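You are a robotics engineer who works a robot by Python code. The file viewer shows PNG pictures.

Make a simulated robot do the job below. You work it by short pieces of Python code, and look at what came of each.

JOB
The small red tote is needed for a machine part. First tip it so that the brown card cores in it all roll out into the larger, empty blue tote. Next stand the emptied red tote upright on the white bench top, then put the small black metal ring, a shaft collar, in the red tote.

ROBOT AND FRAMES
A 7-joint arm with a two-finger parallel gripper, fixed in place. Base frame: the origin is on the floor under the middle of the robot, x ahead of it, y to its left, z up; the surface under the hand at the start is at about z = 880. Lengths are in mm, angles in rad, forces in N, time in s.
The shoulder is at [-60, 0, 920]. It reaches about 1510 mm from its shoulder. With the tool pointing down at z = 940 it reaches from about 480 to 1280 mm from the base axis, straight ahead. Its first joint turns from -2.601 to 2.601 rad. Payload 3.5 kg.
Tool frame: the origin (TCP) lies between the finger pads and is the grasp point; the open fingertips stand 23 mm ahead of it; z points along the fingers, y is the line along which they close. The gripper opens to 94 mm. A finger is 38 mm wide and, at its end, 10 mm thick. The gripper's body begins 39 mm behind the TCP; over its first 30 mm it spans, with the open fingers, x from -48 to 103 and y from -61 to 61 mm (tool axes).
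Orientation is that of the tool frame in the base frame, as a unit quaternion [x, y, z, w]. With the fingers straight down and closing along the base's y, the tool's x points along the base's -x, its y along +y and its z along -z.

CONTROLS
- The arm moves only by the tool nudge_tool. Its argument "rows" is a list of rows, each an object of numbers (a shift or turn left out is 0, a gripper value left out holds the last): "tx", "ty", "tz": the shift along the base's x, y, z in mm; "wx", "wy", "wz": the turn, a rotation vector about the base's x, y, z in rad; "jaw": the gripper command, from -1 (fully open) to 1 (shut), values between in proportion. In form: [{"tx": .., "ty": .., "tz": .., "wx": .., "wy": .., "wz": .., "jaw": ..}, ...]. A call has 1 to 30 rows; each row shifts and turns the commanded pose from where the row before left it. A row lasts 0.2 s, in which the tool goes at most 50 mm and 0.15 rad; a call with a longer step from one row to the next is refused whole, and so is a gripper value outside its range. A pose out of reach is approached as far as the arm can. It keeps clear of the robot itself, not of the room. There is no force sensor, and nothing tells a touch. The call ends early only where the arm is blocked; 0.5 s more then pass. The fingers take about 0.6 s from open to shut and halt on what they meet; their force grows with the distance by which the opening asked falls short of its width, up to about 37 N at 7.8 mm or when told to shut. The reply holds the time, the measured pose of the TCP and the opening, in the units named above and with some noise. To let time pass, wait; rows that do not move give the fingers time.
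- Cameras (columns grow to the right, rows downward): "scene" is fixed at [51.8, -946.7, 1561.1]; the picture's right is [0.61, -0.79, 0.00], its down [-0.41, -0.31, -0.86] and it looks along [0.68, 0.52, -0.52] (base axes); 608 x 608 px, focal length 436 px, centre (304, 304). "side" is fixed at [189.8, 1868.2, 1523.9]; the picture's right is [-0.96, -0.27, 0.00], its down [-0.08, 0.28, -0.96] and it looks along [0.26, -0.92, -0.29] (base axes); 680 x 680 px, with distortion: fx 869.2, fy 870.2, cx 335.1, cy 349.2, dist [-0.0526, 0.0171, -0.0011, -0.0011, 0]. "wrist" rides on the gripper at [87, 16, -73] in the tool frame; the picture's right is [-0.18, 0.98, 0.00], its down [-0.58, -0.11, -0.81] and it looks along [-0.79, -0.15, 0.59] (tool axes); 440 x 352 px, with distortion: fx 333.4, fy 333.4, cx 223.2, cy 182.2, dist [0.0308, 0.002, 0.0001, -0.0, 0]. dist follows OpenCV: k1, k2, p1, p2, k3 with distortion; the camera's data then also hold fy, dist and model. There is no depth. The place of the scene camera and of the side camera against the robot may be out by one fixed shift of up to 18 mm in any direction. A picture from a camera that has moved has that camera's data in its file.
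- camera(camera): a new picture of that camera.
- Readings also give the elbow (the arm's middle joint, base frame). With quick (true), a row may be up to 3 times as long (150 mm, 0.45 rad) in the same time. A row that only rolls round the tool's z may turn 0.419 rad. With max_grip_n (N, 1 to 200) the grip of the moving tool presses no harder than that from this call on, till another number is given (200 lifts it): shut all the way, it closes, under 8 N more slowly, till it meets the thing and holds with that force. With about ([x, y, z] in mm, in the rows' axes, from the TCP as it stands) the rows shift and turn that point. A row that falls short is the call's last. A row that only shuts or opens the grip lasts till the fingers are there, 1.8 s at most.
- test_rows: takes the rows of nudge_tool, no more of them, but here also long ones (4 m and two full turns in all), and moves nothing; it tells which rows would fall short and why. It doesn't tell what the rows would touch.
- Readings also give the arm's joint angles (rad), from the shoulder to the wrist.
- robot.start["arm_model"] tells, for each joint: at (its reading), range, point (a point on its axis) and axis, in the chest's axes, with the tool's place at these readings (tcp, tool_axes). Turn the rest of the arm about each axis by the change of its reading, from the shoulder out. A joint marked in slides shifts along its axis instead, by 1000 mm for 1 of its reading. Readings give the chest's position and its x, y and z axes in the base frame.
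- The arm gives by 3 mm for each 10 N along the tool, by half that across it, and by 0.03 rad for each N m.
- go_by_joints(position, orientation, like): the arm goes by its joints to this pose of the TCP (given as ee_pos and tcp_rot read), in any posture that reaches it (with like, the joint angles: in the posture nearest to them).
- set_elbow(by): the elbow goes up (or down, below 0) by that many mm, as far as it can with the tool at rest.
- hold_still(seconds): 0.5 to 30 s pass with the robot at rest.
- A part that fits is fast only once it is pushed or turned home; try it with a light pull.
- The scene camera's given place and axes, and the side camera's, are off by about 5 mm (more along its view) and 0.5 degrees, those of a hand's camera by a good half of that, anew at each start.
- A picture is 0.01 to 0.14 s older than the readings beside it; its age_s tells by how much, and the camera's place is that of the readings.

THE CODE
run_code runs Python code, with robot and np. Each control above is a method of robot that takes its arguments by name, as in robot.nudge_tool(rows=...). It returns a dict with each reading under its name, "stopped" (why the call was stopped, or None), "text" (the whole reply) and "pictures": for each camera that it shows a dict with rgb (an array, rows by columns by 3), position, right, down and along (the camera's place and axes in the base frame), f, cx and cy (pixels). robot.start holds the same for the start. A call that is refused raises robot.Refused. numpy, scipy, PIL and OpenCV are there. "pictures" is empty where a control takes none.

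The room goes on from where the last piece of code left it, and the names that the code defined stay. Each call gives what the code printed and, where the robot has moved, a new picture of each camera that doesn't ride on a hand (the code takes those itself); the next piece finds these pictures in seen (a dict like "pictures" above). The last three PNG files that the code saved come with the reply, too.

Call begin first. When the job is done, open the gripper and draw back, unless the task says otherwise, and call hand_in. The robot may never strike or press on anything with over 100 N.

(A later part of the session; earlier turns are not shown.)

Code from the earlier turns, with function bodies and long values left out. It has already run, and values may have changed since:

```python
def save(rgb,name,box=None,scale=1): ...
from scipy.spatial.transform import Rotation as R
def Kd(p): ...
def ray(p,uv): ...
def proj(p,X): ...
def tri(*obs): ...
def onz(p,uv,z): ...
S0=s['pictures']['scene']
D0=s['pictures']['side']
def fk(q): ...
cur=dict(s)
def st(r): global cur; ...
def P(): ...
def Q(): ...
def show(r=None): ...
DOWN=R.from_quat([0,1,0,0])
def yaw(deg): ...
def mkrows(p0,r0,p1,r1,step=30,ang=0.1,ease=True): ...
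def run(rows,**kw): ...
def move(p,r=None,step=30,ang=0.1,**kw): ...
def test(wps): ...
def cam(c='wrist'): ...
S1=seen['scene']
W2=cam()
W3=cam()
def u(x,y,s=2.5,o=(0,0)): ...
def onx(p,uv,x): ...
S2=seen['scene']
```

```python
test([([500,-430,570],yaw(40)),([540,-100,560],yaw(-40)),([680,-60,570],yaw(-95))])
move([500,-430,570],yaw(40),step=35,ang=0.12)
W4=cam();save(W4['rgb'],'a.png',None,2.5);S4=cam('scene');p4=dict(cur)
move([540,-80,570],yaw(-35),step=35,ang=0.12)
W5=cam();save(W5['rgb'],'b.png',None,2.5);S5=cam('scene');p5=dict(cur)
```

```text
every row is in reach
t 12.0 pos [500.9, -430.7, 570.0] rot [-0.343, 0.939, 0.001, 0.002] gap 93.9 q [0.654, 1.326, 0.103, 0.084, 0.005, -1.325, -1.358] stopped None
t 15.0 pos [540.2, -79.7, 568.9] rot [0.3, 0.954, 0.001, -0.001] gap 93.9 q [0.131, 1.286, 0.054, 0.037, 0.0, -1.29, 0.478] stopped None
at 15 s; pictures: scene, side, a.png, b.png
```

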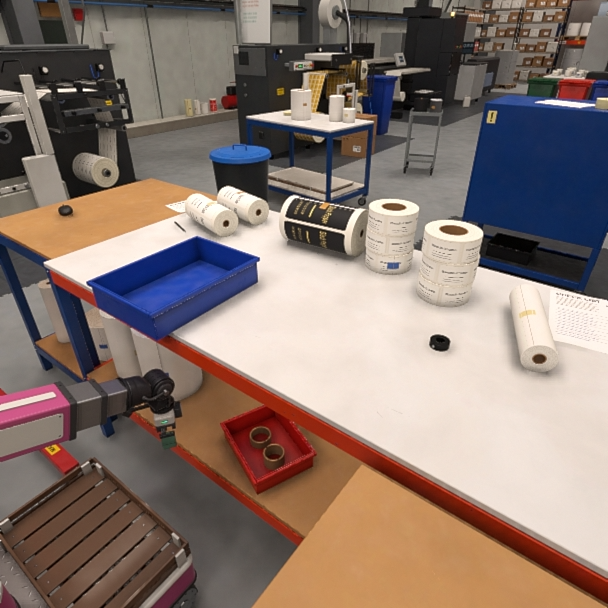

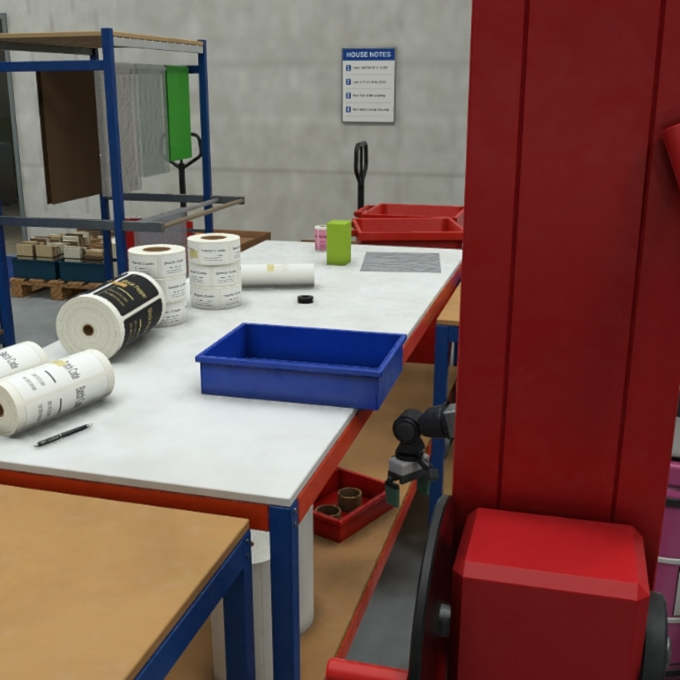

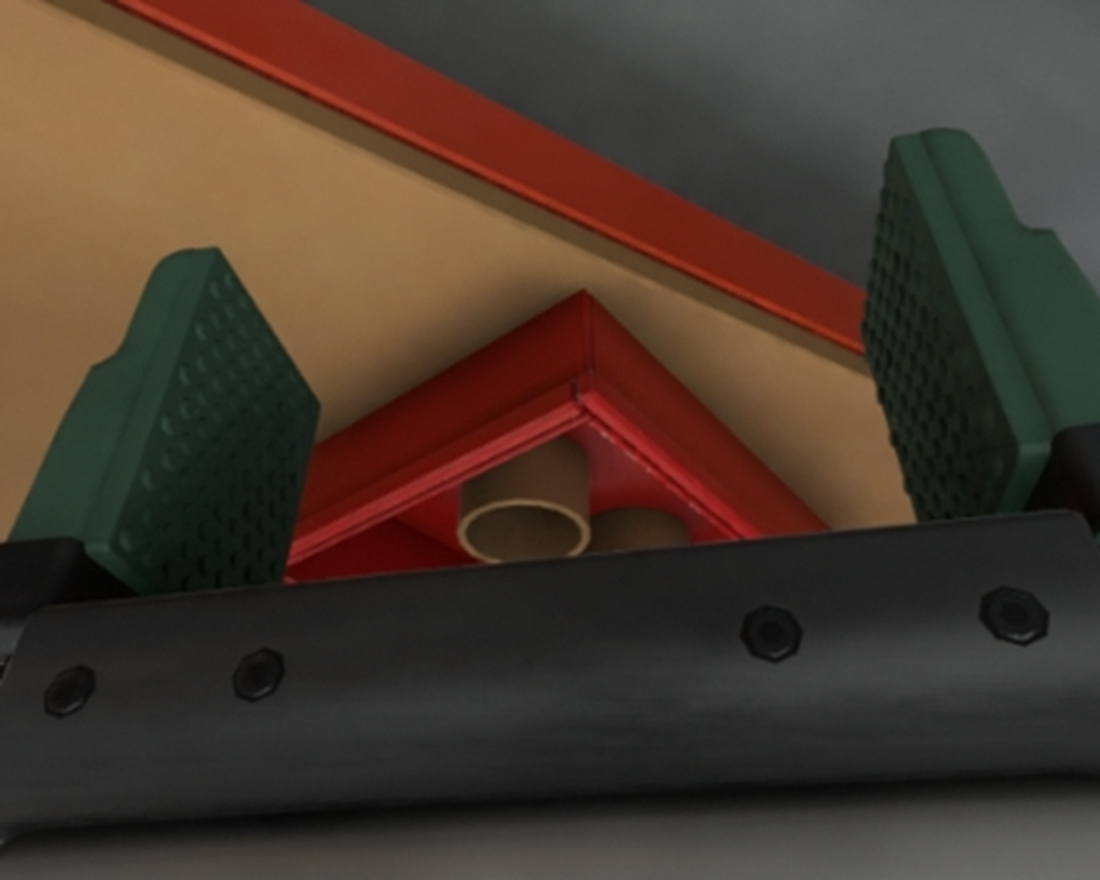

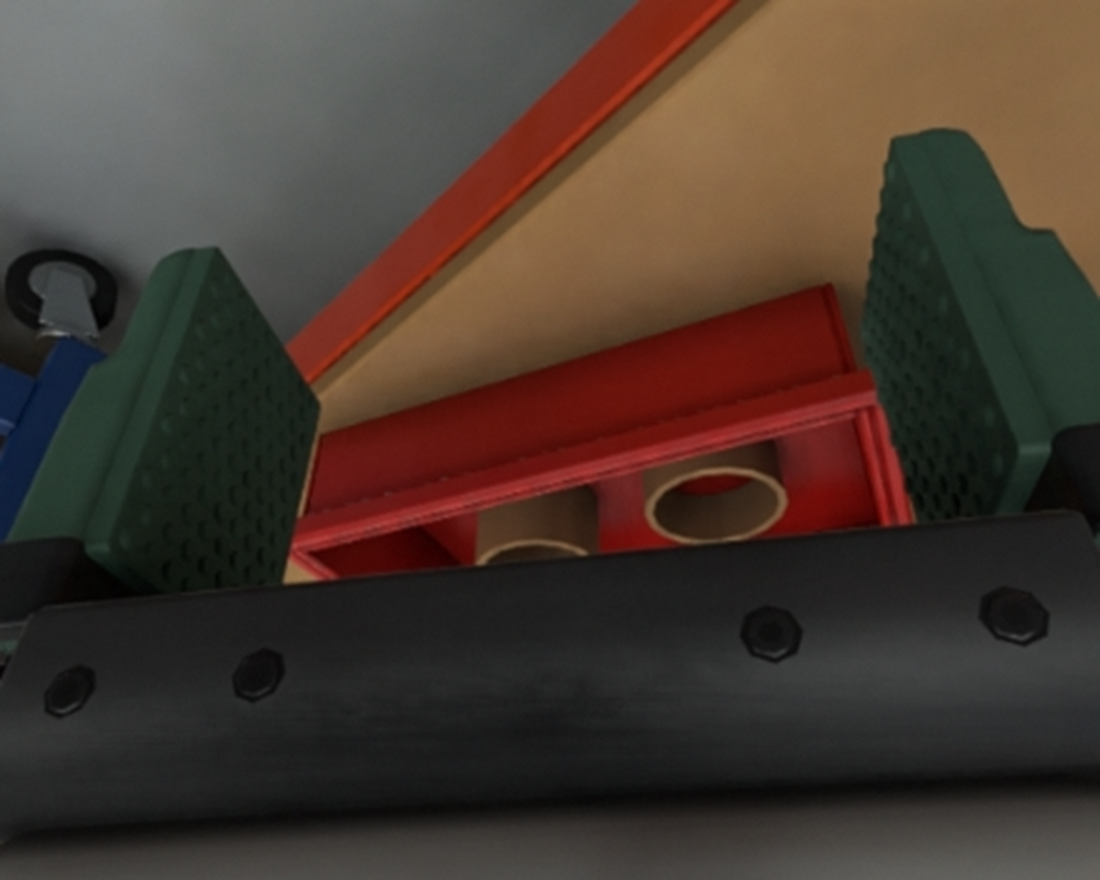

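```python
print('Fb',tri((W2,u(485,98)),(W3,u(308,172)),(W4,u(585,290)),(W5,u(320,436))))
print('Lb',tri((W2,u(823,281)),(W3,u(756,280)),(W5,u(832,284))))
print('F',tri((W2,u(466,160)),(W3,u(266,243)),(W4,u(581,400))))
print('L',tri((W2,u(860,349)),(W3,u(794,358)),(W5,u(877,397))))
print('c1',tri((W2,u(646,360)),(W3,u(580,400)),(W5,u(716,505))))
print('c2',tri((W2,u(520,322)),(W3,u(420,388)),(W4,u(523,532))))
move([700,-90,580],yaw(-110),step=30,ang=0.12)
W6=cam();save(W6['rgb'],'a.png',None,2.5)
```

```text
Fb (array([ 629.13 , -344.676,  381.969]), [2.8, 2.0, 1.3, 1.4])
Lb (array([ 724.561, -107.322,  381.56 ]), [2.4, 3.8, 1.7])
F (array([ 623.118, -350.852,  448.008]), [2.7, 3.0, 2.0])
L (array([716.522, -99.311, 451.575]), [1.7, 2.4, 0.9])
c1 (array([ 785.596, -216.076,  413.02 ]), [2.5, 3.8, 2.0])
c2 (array([ 748.183, -310.103,  428.86 ]), [3.9, 2.2, 1.9])
STOPPED t: 18.9
ee_pos: [686.2, -86.9, 566.6]
tcp_rot: [0.805, 0.593, -0.002, 0.0]
finger_gap: 93.9
joint angles: [0.117, 1.335, 0.126, 0.108, -0.003, -1.34, 1.756]
elbow: [591.1, -76.3, 761.3]
joints allow a turn about the tool's z of: [1.222, -4.712]
chest position: [-61.1, 0.1, 918.5]
chest axes: [[1.0, 0.0, 0.0002], [0.0, 1.0, 0.0], [-0.0002, 0.0, 1.0]]
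stopped in row 13: the arm was blocked; the commanded pose is now the measured one
t 18.9 pos [686.2, -86.9, 566.6] rot [0.805, 0.593, -0.002, 0.0] gap 93.9 q [0.117, 1.335, 0.126, 0.108, -0.003, -1.34, 1.756] stopped stopped in row 13: the arm was blocked; the commanded pose is now the measured one
at 19 s; pictures: scene, side, a.png
```

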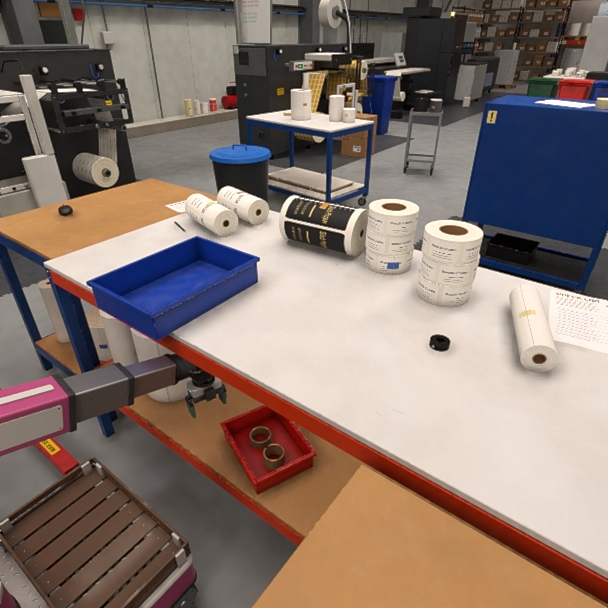

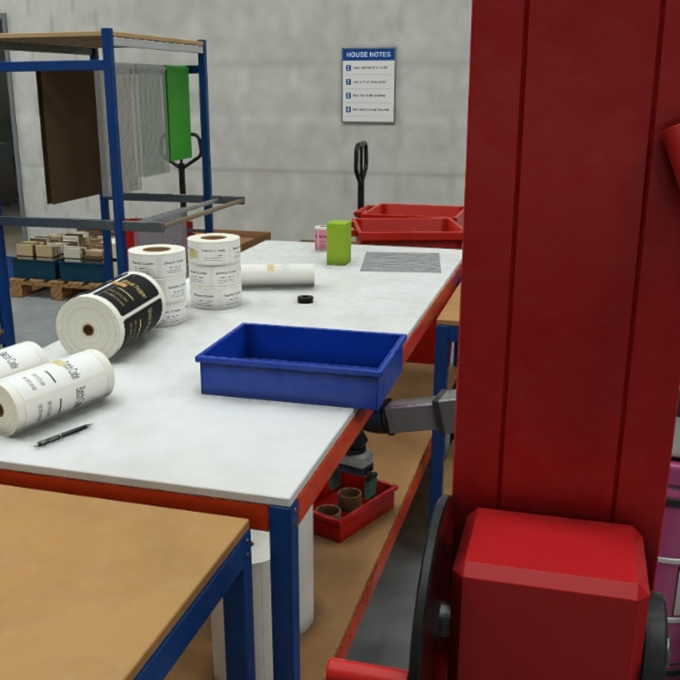

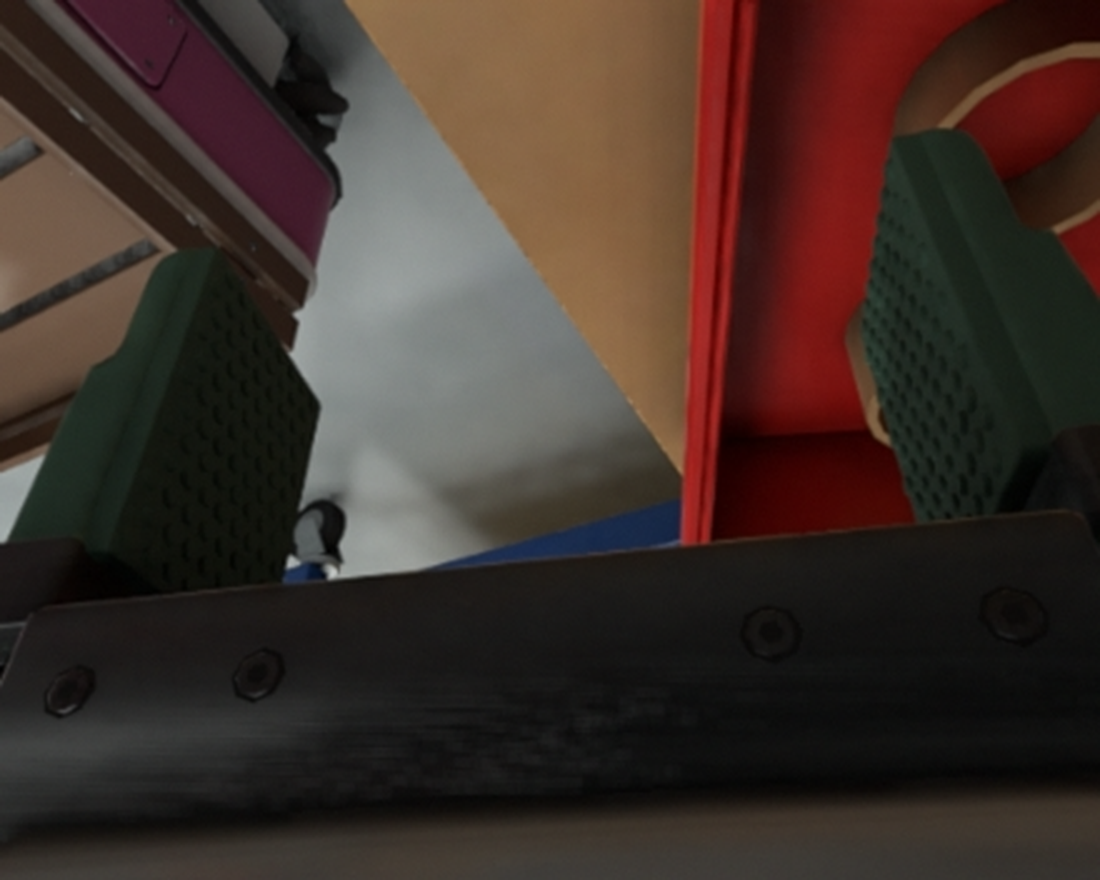

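```python
move([680,-95,515],None,step=20)
SH=np.array([-60,0,920.])
BOXES={'bench':([596,-1700,808],[1500,665,882]),'blue':([545,-85,880],[970,240,972]),'brown':([-200,-1700,0],[585,-680,842]),'shelf':([596,-1700,330],[1500,665,385])}
def dbox(X,b):
    lo,hi=map(np.array,b);return np.linalg.norm(np.maximum(np.maximum(lo-X,X-hi),0),axis=-1)
def armclear(p,r):
    wc=np.array(p,float)-172*r.apply([0,0,1]);L=np.linalg.norm(wc-SH);a=(wc-SH)/L
    ts=np.arange(200,L+1,5.);X=SH+ts[:,None]*a
    rad=np.where(ts<430,90,np.where(ts<430+(L-540)/2+30,72,60))
    return {k:round(float((dbox(X,b)-rad).min())) for k,b in BOXES.items()}
def pathclear(wps,n=12):
    p,r=P(),Q()
    for p1,r1 in wps:
        p1=np.array(p1,float);w=(r1*r.inv()).as_rotvec();out={}
        for k in np.linspace(0,1,n):
            for kk,v in armclear(p+(p1-p)*k,R.from_rotvec(w*k)*r).items(): out[kk]=min(out.get(kk,1e9),v)
        print(p1,out);p,r=p1,r1
print(armclear([686,-87,567],DOWN),armclear(P(),Q()))
W7=cam();save(W7['rgb'],'a.png',None,2.5)
S7=cam('scene');save(S7['rgb'],'b.png',(60,300,320,500),4)
D7=cam('side');save(D7['rgb'],'c.png',(290,370,470,550),5)
```

```text
t 20.4 pos [679.8, -96.0, 515.6] rot [0.805, 0.594, -0.003, -0.001] gap 93.9 q [0.127, 1.271, 0.129, 0.113, -0.003, -1.276, 1.745] stopped None
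{'bench': -14, 'blue': 35, 'brown': 541, 'shelf': 295} {'bench': 29, 'blue': 72, 'brown': 532, 'shelf': 243}
at 20 s; pictures: scene, side, a.png, b.png, c.png
```

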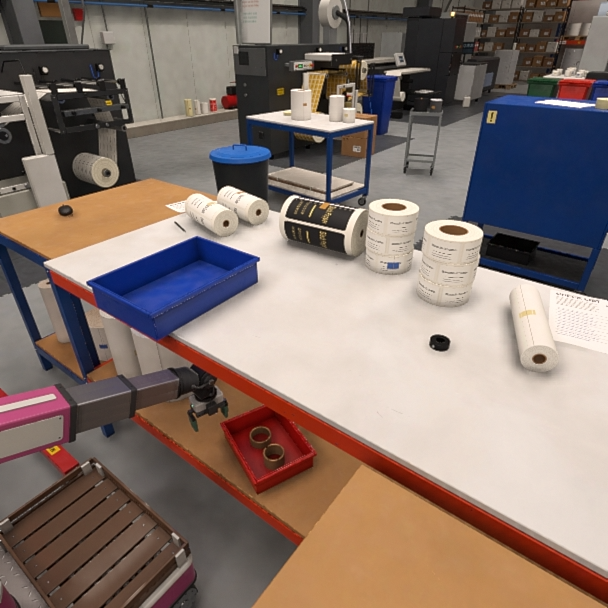

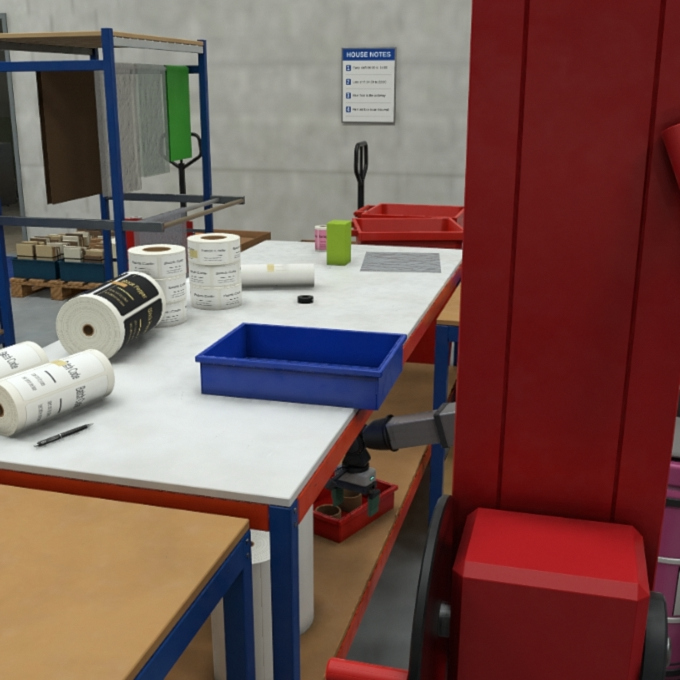

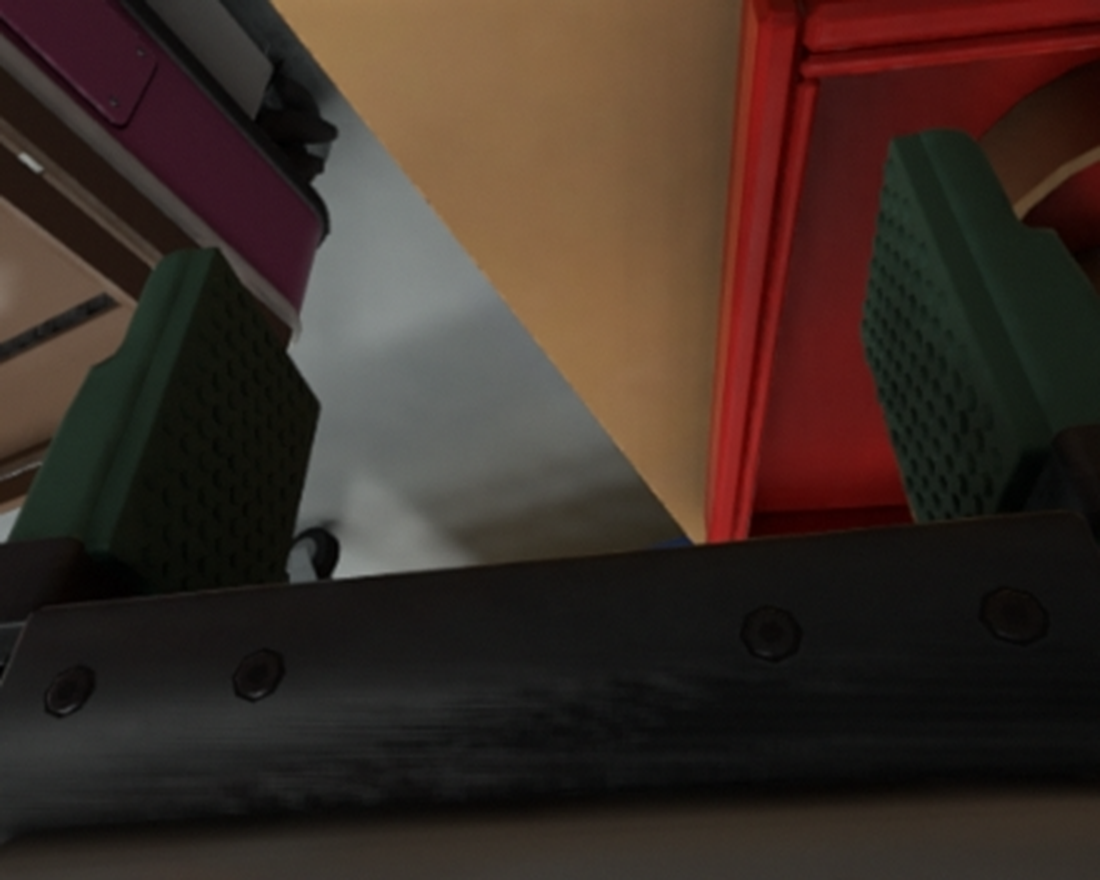

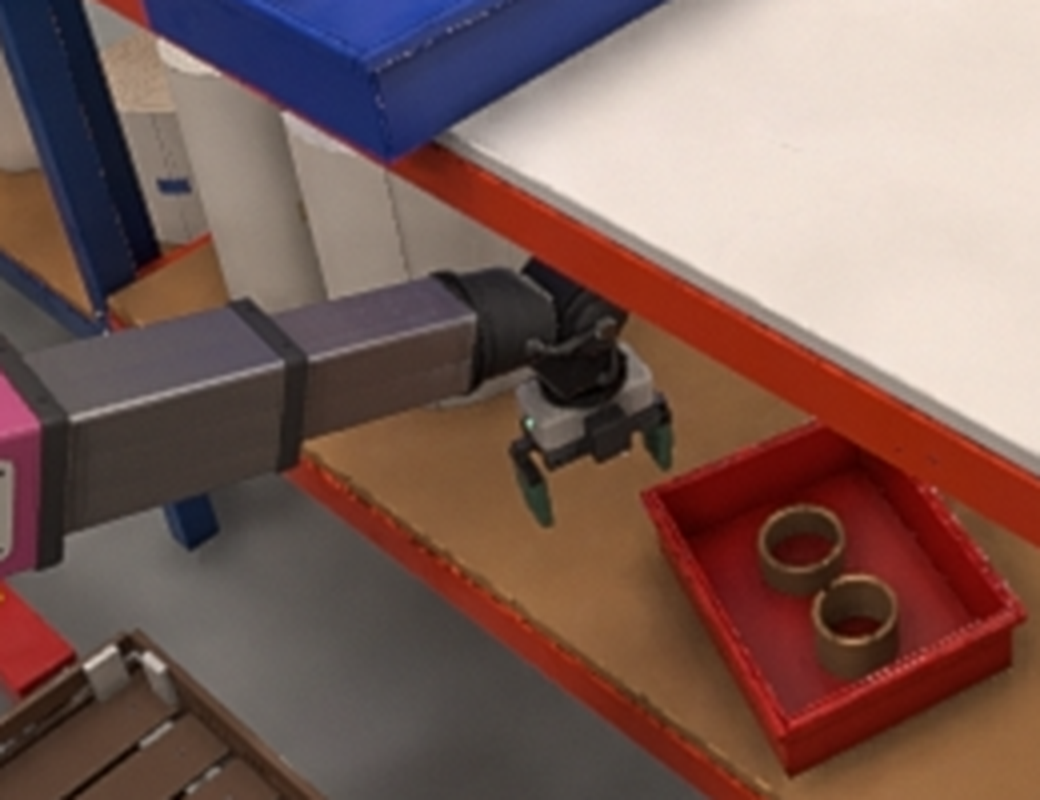

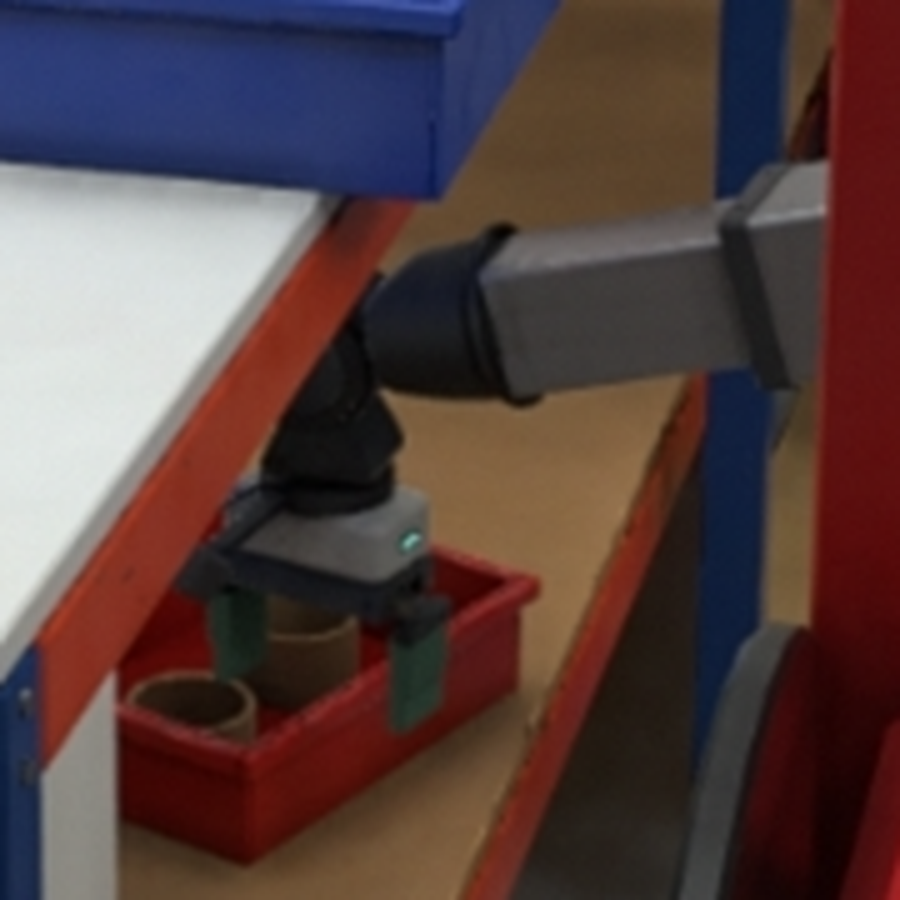

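```python
Fc=np.array([623.1,-350.9,450]);Lc=np.array([716.5,-99.3,450]);e=(Lc-Fc)/np.linalg.norm(Lc-Fc);n=np.array([e[1],-e[0],0]);M=(Fc+Lc)/2
print(e,n,M,np.degrees(np.arctan2(n[1],n[0])))
def loc(X): d=np.array(X)-M;return np.array([d@e,d@n,X[2]])
for nm,p,pts in [('W7',W7,[(737,100),(750,100),(795,100),(815,100),(707,530),(714,530),(736,530),(750,530)]),('W6',W6,[(702,20),(710,20),(738,20),(755,20),(681,530),(697,530),(712,530)])]:
    print(nm,'cam',loc(p['position']))
    for a in pts: print(a,loc(onz(p,u(*a),450)))
print('c1',loc([785.6,-216,413]),'c2',loc([748,-310,429]))
save(W7['rgb'],'a.png',(270,0,400,130),7)
```

```text
[0.348 0.937 0.   ] [ 0.937 -0.348  0.   ] [ 669.8 -225.1  450. ] -20.36614276438286
W7 cam [214.16  -23.927 588.2  ]
(737, 100) [127.593  -4.26  450.   ]
(750, 100) [127.284  -1.99  450.   ]
(795, 100) [126.208   5.857 450.   ]
(815, 100) [125.727   9.339 450.   ]
(707, 530) [-20.882  -7.719 450.   ]
(714, 530) [-21.155  -5.498 450.   ]
(736, 530) [-22.01    1.478 450.   ]
(750, 530) [-22.552   5.91  450.   ]
W6 cam [223.462 -19.273 639.8  ]
(702, 20) [125.068  -0.447 450.   ]
(710, 20) [124.825   1.325 450.   ]
(738, 20) [123.973   7.524 450.   ]
(755, 20) [123.454  11.285 450.   ]
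(681, 530) [-97.485  -7.94  450.   ]
(697, 530) [-98.365  -0.961 450.   ]
(712, 530) [-99.189   5.576 450.   ]
c1 [ 48.832 105.394 413.   ] c2 [-52.378 102.858 429.   ]
at 20 s; pictures: a.png
```

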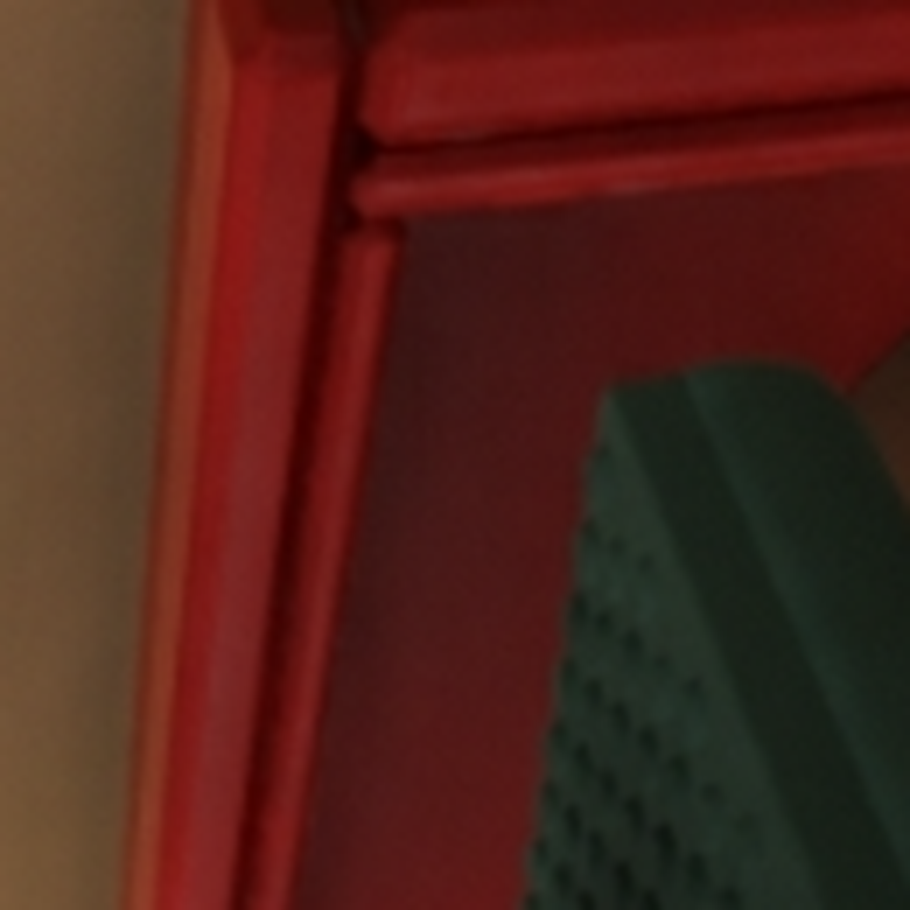

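```python
def totool(X,r=None):
    r=r or cur
    return R.from_quat(r['tcp_rot']).inv().apply(np.array(X)-np.array(r['ee_pos']))
def toolplane(p,uv,axis,val,r=None):
    r=r or cur
    o,v=ray(p,uv);o=totool(o,r);v=R.from_quat(r['tcp_rot']).inv().apply(v)
    return o+v*(val-o[axis])/v[axis]
for a in [(216,250),(320,403),(108,553)]: print(toolplane(W7,u(*a),1,-47))
for a in [(892,140),(862,325),(1020,445)]: print(toolplane(W7,u(*a),1,47))
RG=yaw(-111.3);G=M+0.5*n
pathclear([([G[0],G[1],500],RG),([G[0],G[1],428],RG)])
run([{'jaw':0.0}])
move([G[0],G[1],495],RG,step=20)
W8=cam();save(W8['rgb'],'a.png',None,2.5)
```

```text
[ 19.402 -47.     22.005]
[-16.113 -47.     22.602]
[ 18.935 -47.    -27.4  ]
[17.245 47.    25.26 ]
[-17.973  47.     26.236]
[ 18.468  47.    -25.512]
[ 670.269 -225.274  500.   ] {'bench': 29, 'blue': 72, 'brown': 403, 'shelf': 228}
[ 670.269 -225.274  428.   ] {'bench': 45, 'blue': 105, 'brown': 403, 'shelf': 156}
t 23.3 pos [668.8, -226.1, 494.3] rot [0.827, 0.563, -0.003, 0.0] gap 47.2 q [0.298, 1.251, 0.14, 0.126, -0.003, -1.257, 1.648] stopped None
at 23 s; pictures: scene, side, a.png
```

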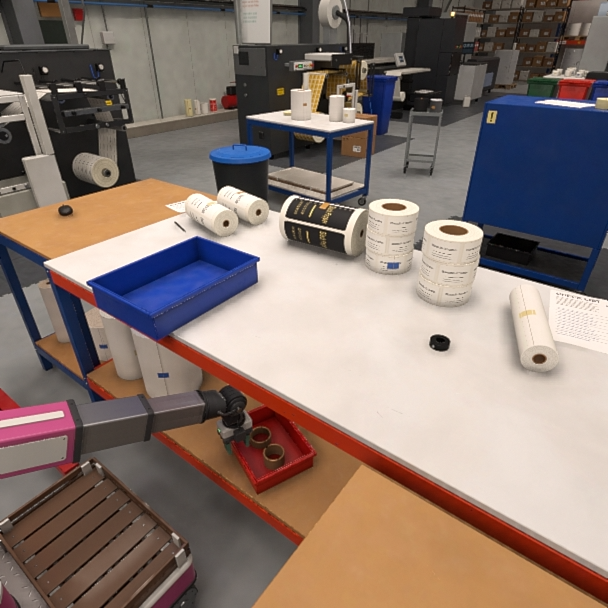

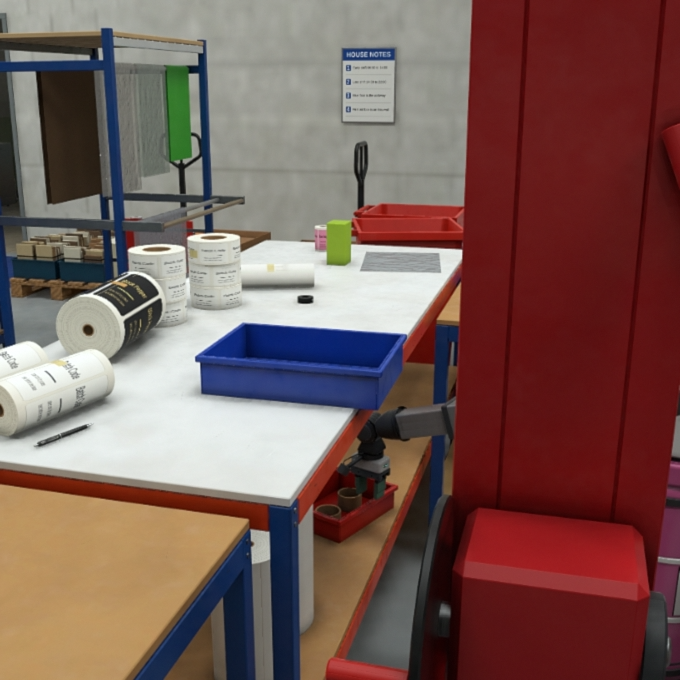

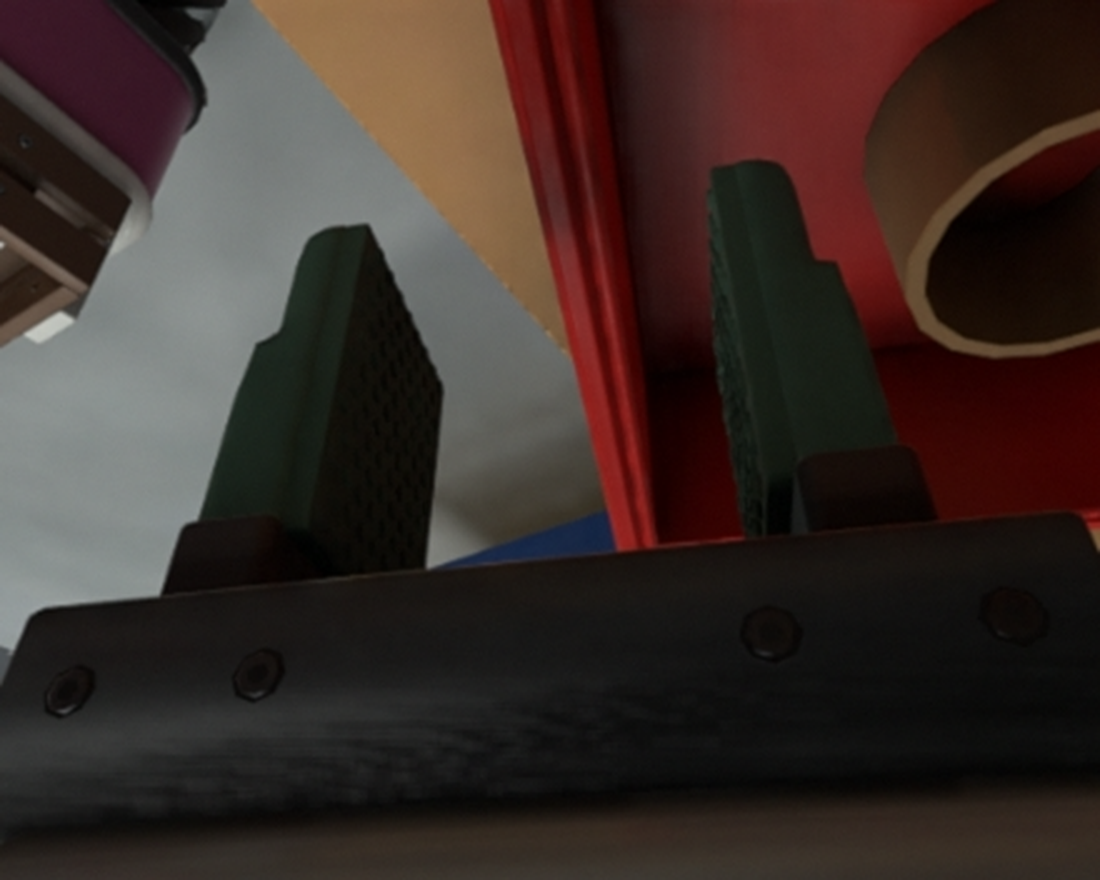

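```python
for a in [(490,5),(570,5),(594,5),(616,545),(645,540),(655,540)]: print(a,toolplane(W8,u(*a),2,44.3))
move([G[0],G[1],455],RG,step=15)
W9=cam();save(W9['rgb'],'a.png',None,2.5)
move([G[0],G[1],430],RG,step=10)
W10=cam();save(W10['rgb'],'b.png',None,2.5)
D=cam('side');save(D['rgb'],'c.png',(300,420,420,550),7)
```

```text
(490, 5) [34.306 -2.557 44.3  ]
(570, 5) [32.305  8.266 44.3  ]
(594, 5) [31.699 11.512 44.3  ]
(616, 545) [-114.552   -4.358   44.3  ]
(645, 540) [-113.289    3.911   44.3  ]
(655, 540) [-113.79     6.639   44.3  ]
t 24.6 pos [672.4, -224.8, 455.5] rot [0.826, 0.563, 0.002, -0.001] gap 47.2 q [0.298, 1.208, 0.147, 0.133, 0.003, -1.206, 1.646] stopped None
t 25.9 pos [670.1, -223.9, 429.1] rot [0.824, 0.566, 0.002, -0.001] gap 47.2 q [0.3, 1.176, 0.152, 0.136, 0.005, -1.176, 1.635] stopped None
at 26 s; pictures: scene, side, a.png, b.png, c.png
```

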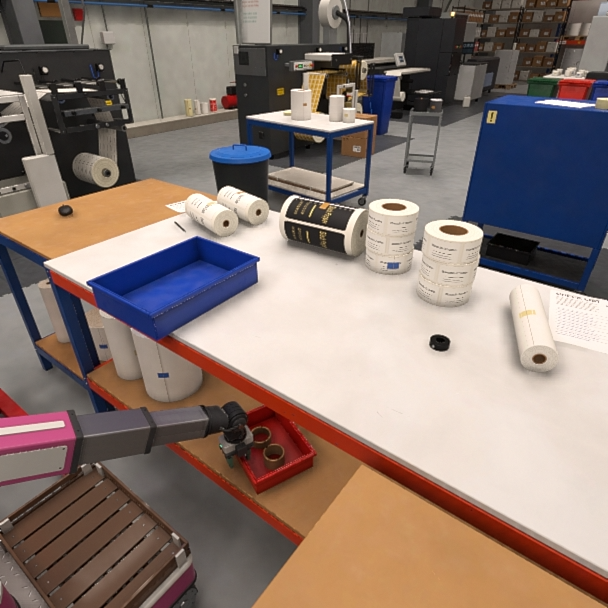

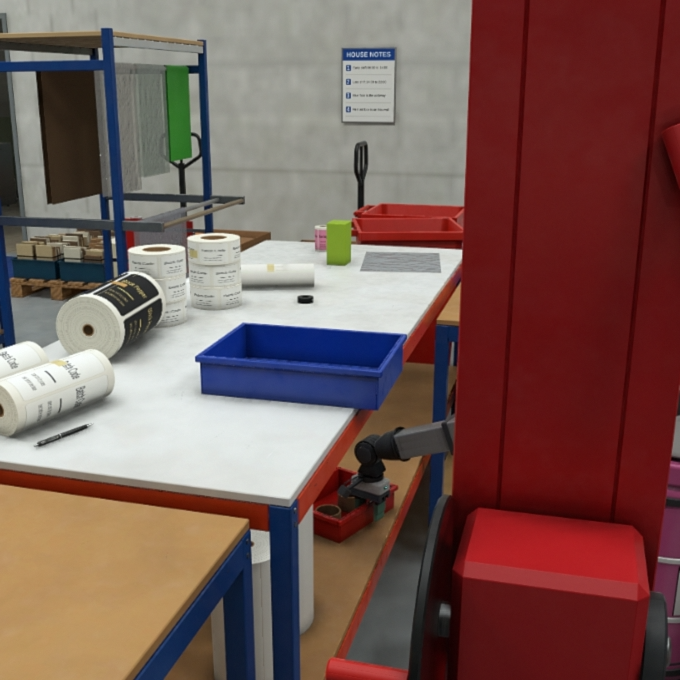

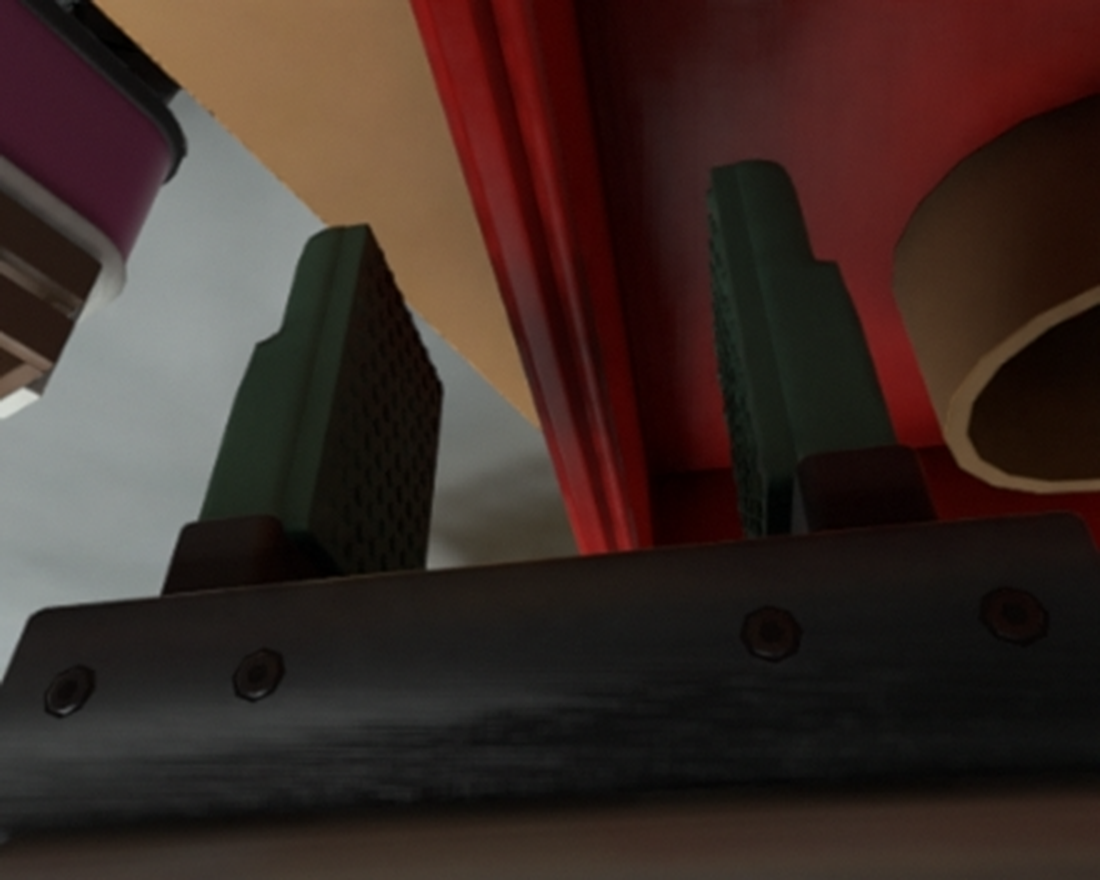

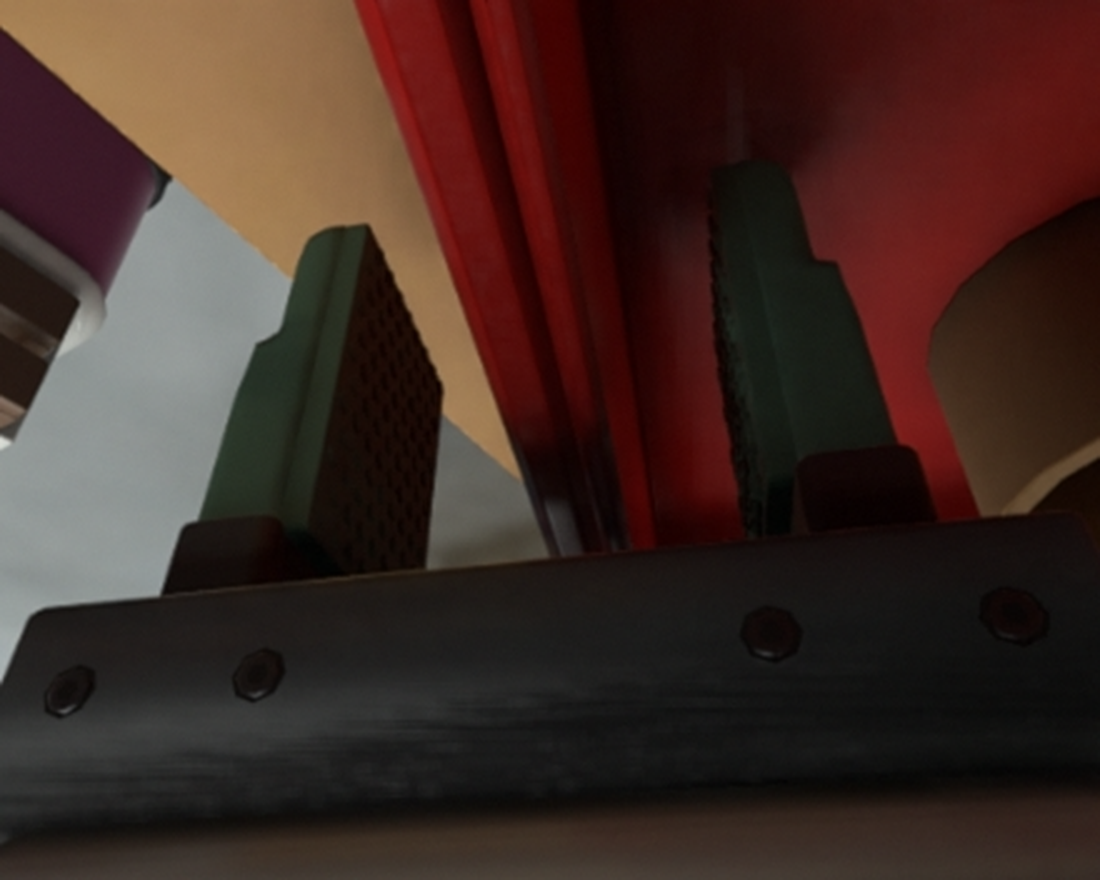

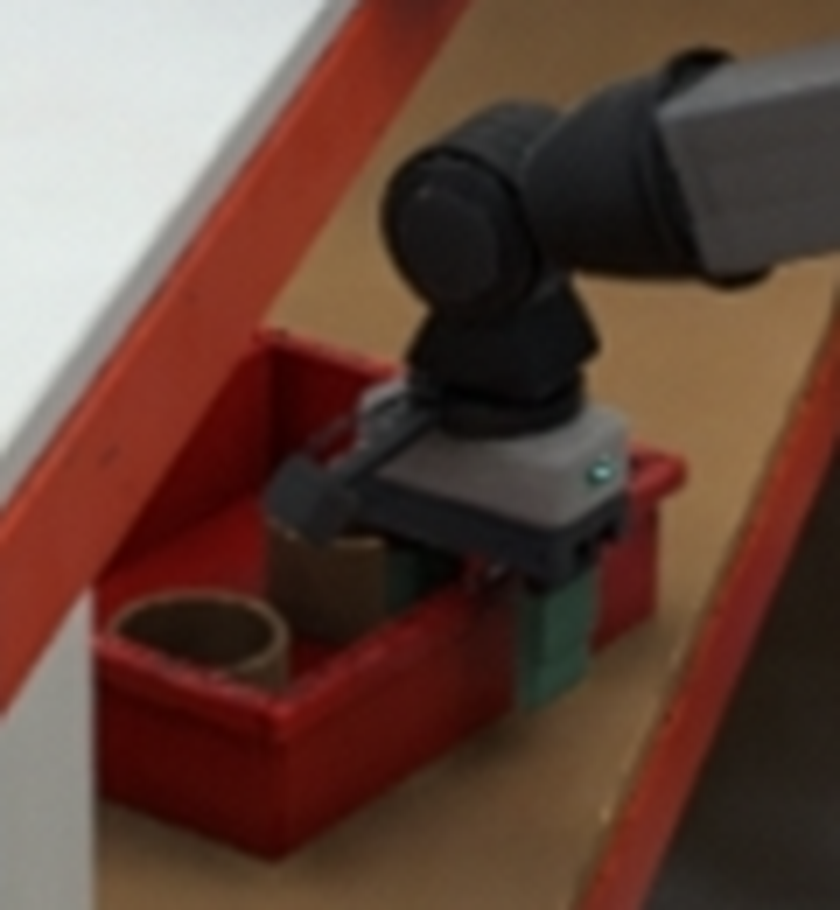

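```python
for z in (438,444,450,456):
    print(z,'outer',[loc(onz(p,u(*a),z))[:2].round(1) for p,a in [(W8,(490,5)),(W9,(412,5)),(W10,(355,5))]], 'inner',[loc(onz(p,u(*a),z))[:2].round(1) for p,a in [(W7,(815,100)),(W6,(755,20)),(W8,(570,5)),(W9,(531,5)),(W10,(511,5))]])
def enh(p,name,box=None,scale=2.5,g=0.6):
    save(255*(np.asarray(p['rgb'])/255.)**g,name,box,scale)
enh(W10,'a.png')
```

```text
438 outer [array([27.5, -4.7]), array([48.7, -2.2]), array([60.6, -4.6])] inner [array([118. ,  12.2]), array([117.1,  13.2]), array([25. ,  7.1]), array([46.2, 10.2]), array([58.4,  7. ])]
444 outer [array([30.2, -3.7]), array([51.3, -0.6]), array([63.1, -2.7])] inner [array([121.9,  10.8]), array([120.3,  12.3]), array([27.9,  7.7]), array([48.9, 11. ]), array([61.1,  7.9])]
450 outer [array([32.9, -2.6]), array([53.9,  1. ]), array([65.6, -0.7])] inner [array([125.7,   9.3]), array([123.5,  11.3]), array([30.7,  8.2]), array([51.7, 11.8]), array([63.8,  8.7])]
456 outer [array([35.7, -1.5]), array([56.4,  2.5]), array([68.1,  1.2])] inner [array([129.6,   7.9]), array([126.6,  10.3]), array([33.6,  8.7]), array([54.4, 12.5]), array([66.5,  9.6])]
at 26 s; pictures: a.png
```

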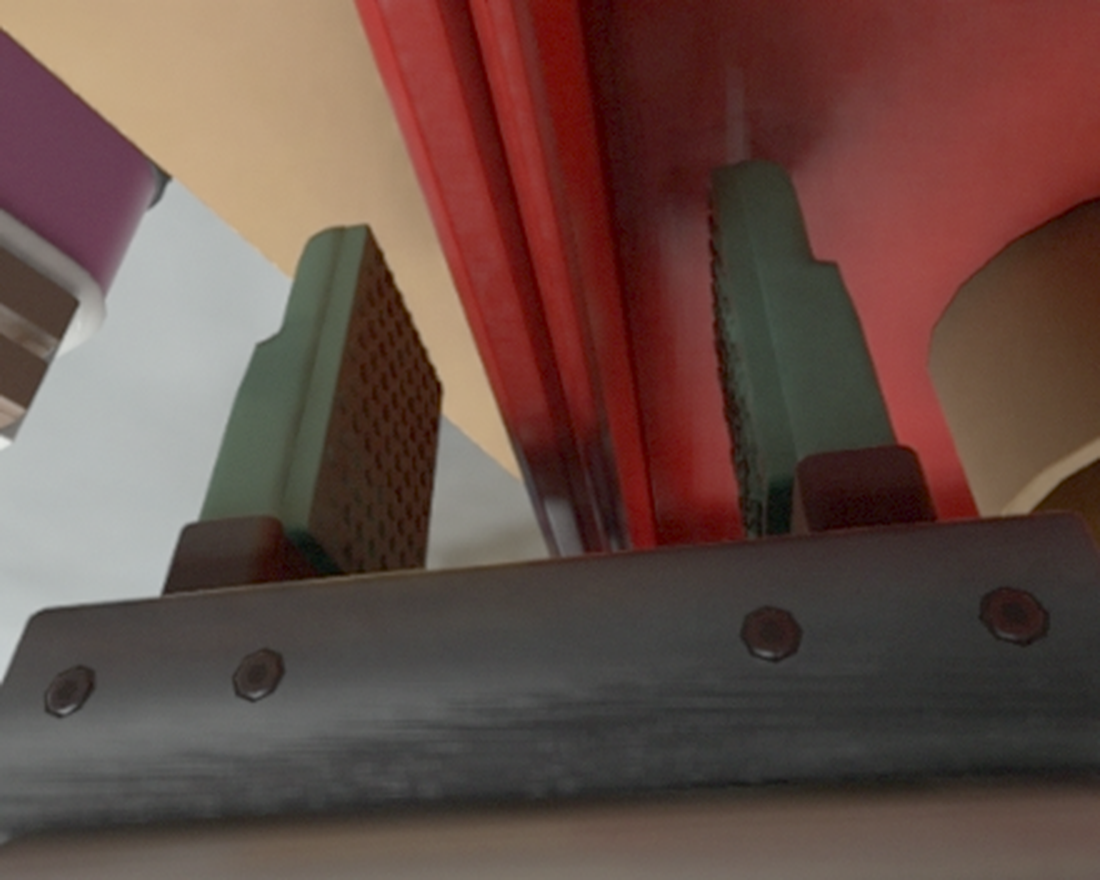

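```python
run([{'tx':1.2,'ty':-0.5}])
run([{'jaw':0.5}]);run([{'jaw':1.0}]);show()
W11=cam();enh(W11,'a.png')
gp=P().copy();gq=Q()
run([{'tz':4}]*3+[{'tz':8}]*3);show()
W12=cam();enh(W12,'b.png')
D=cam('side');save(D['rgb'],'c.png',(300,420,420,550),7)
```

```text
t 27.5 pos [671.2, -225.1, 429.8] rot [0.825, 0.566, 0.001, 0.0] gap 11.6 q [0.3, 1.178, 0.152, 0.136, 0.002, -1.176, 1.641] stopped None
t 29.1 pos [671.2, -226.0, 465.7] rot [0.824, 0.567, -0.001, 0.001] gap 11.5 q [0.3, 1.218, 0.145, 0.131, -0.002, -1.218, 1.637] stopped None
at 29 s; pictures: scene, side, a.png, b.png, c.png
```

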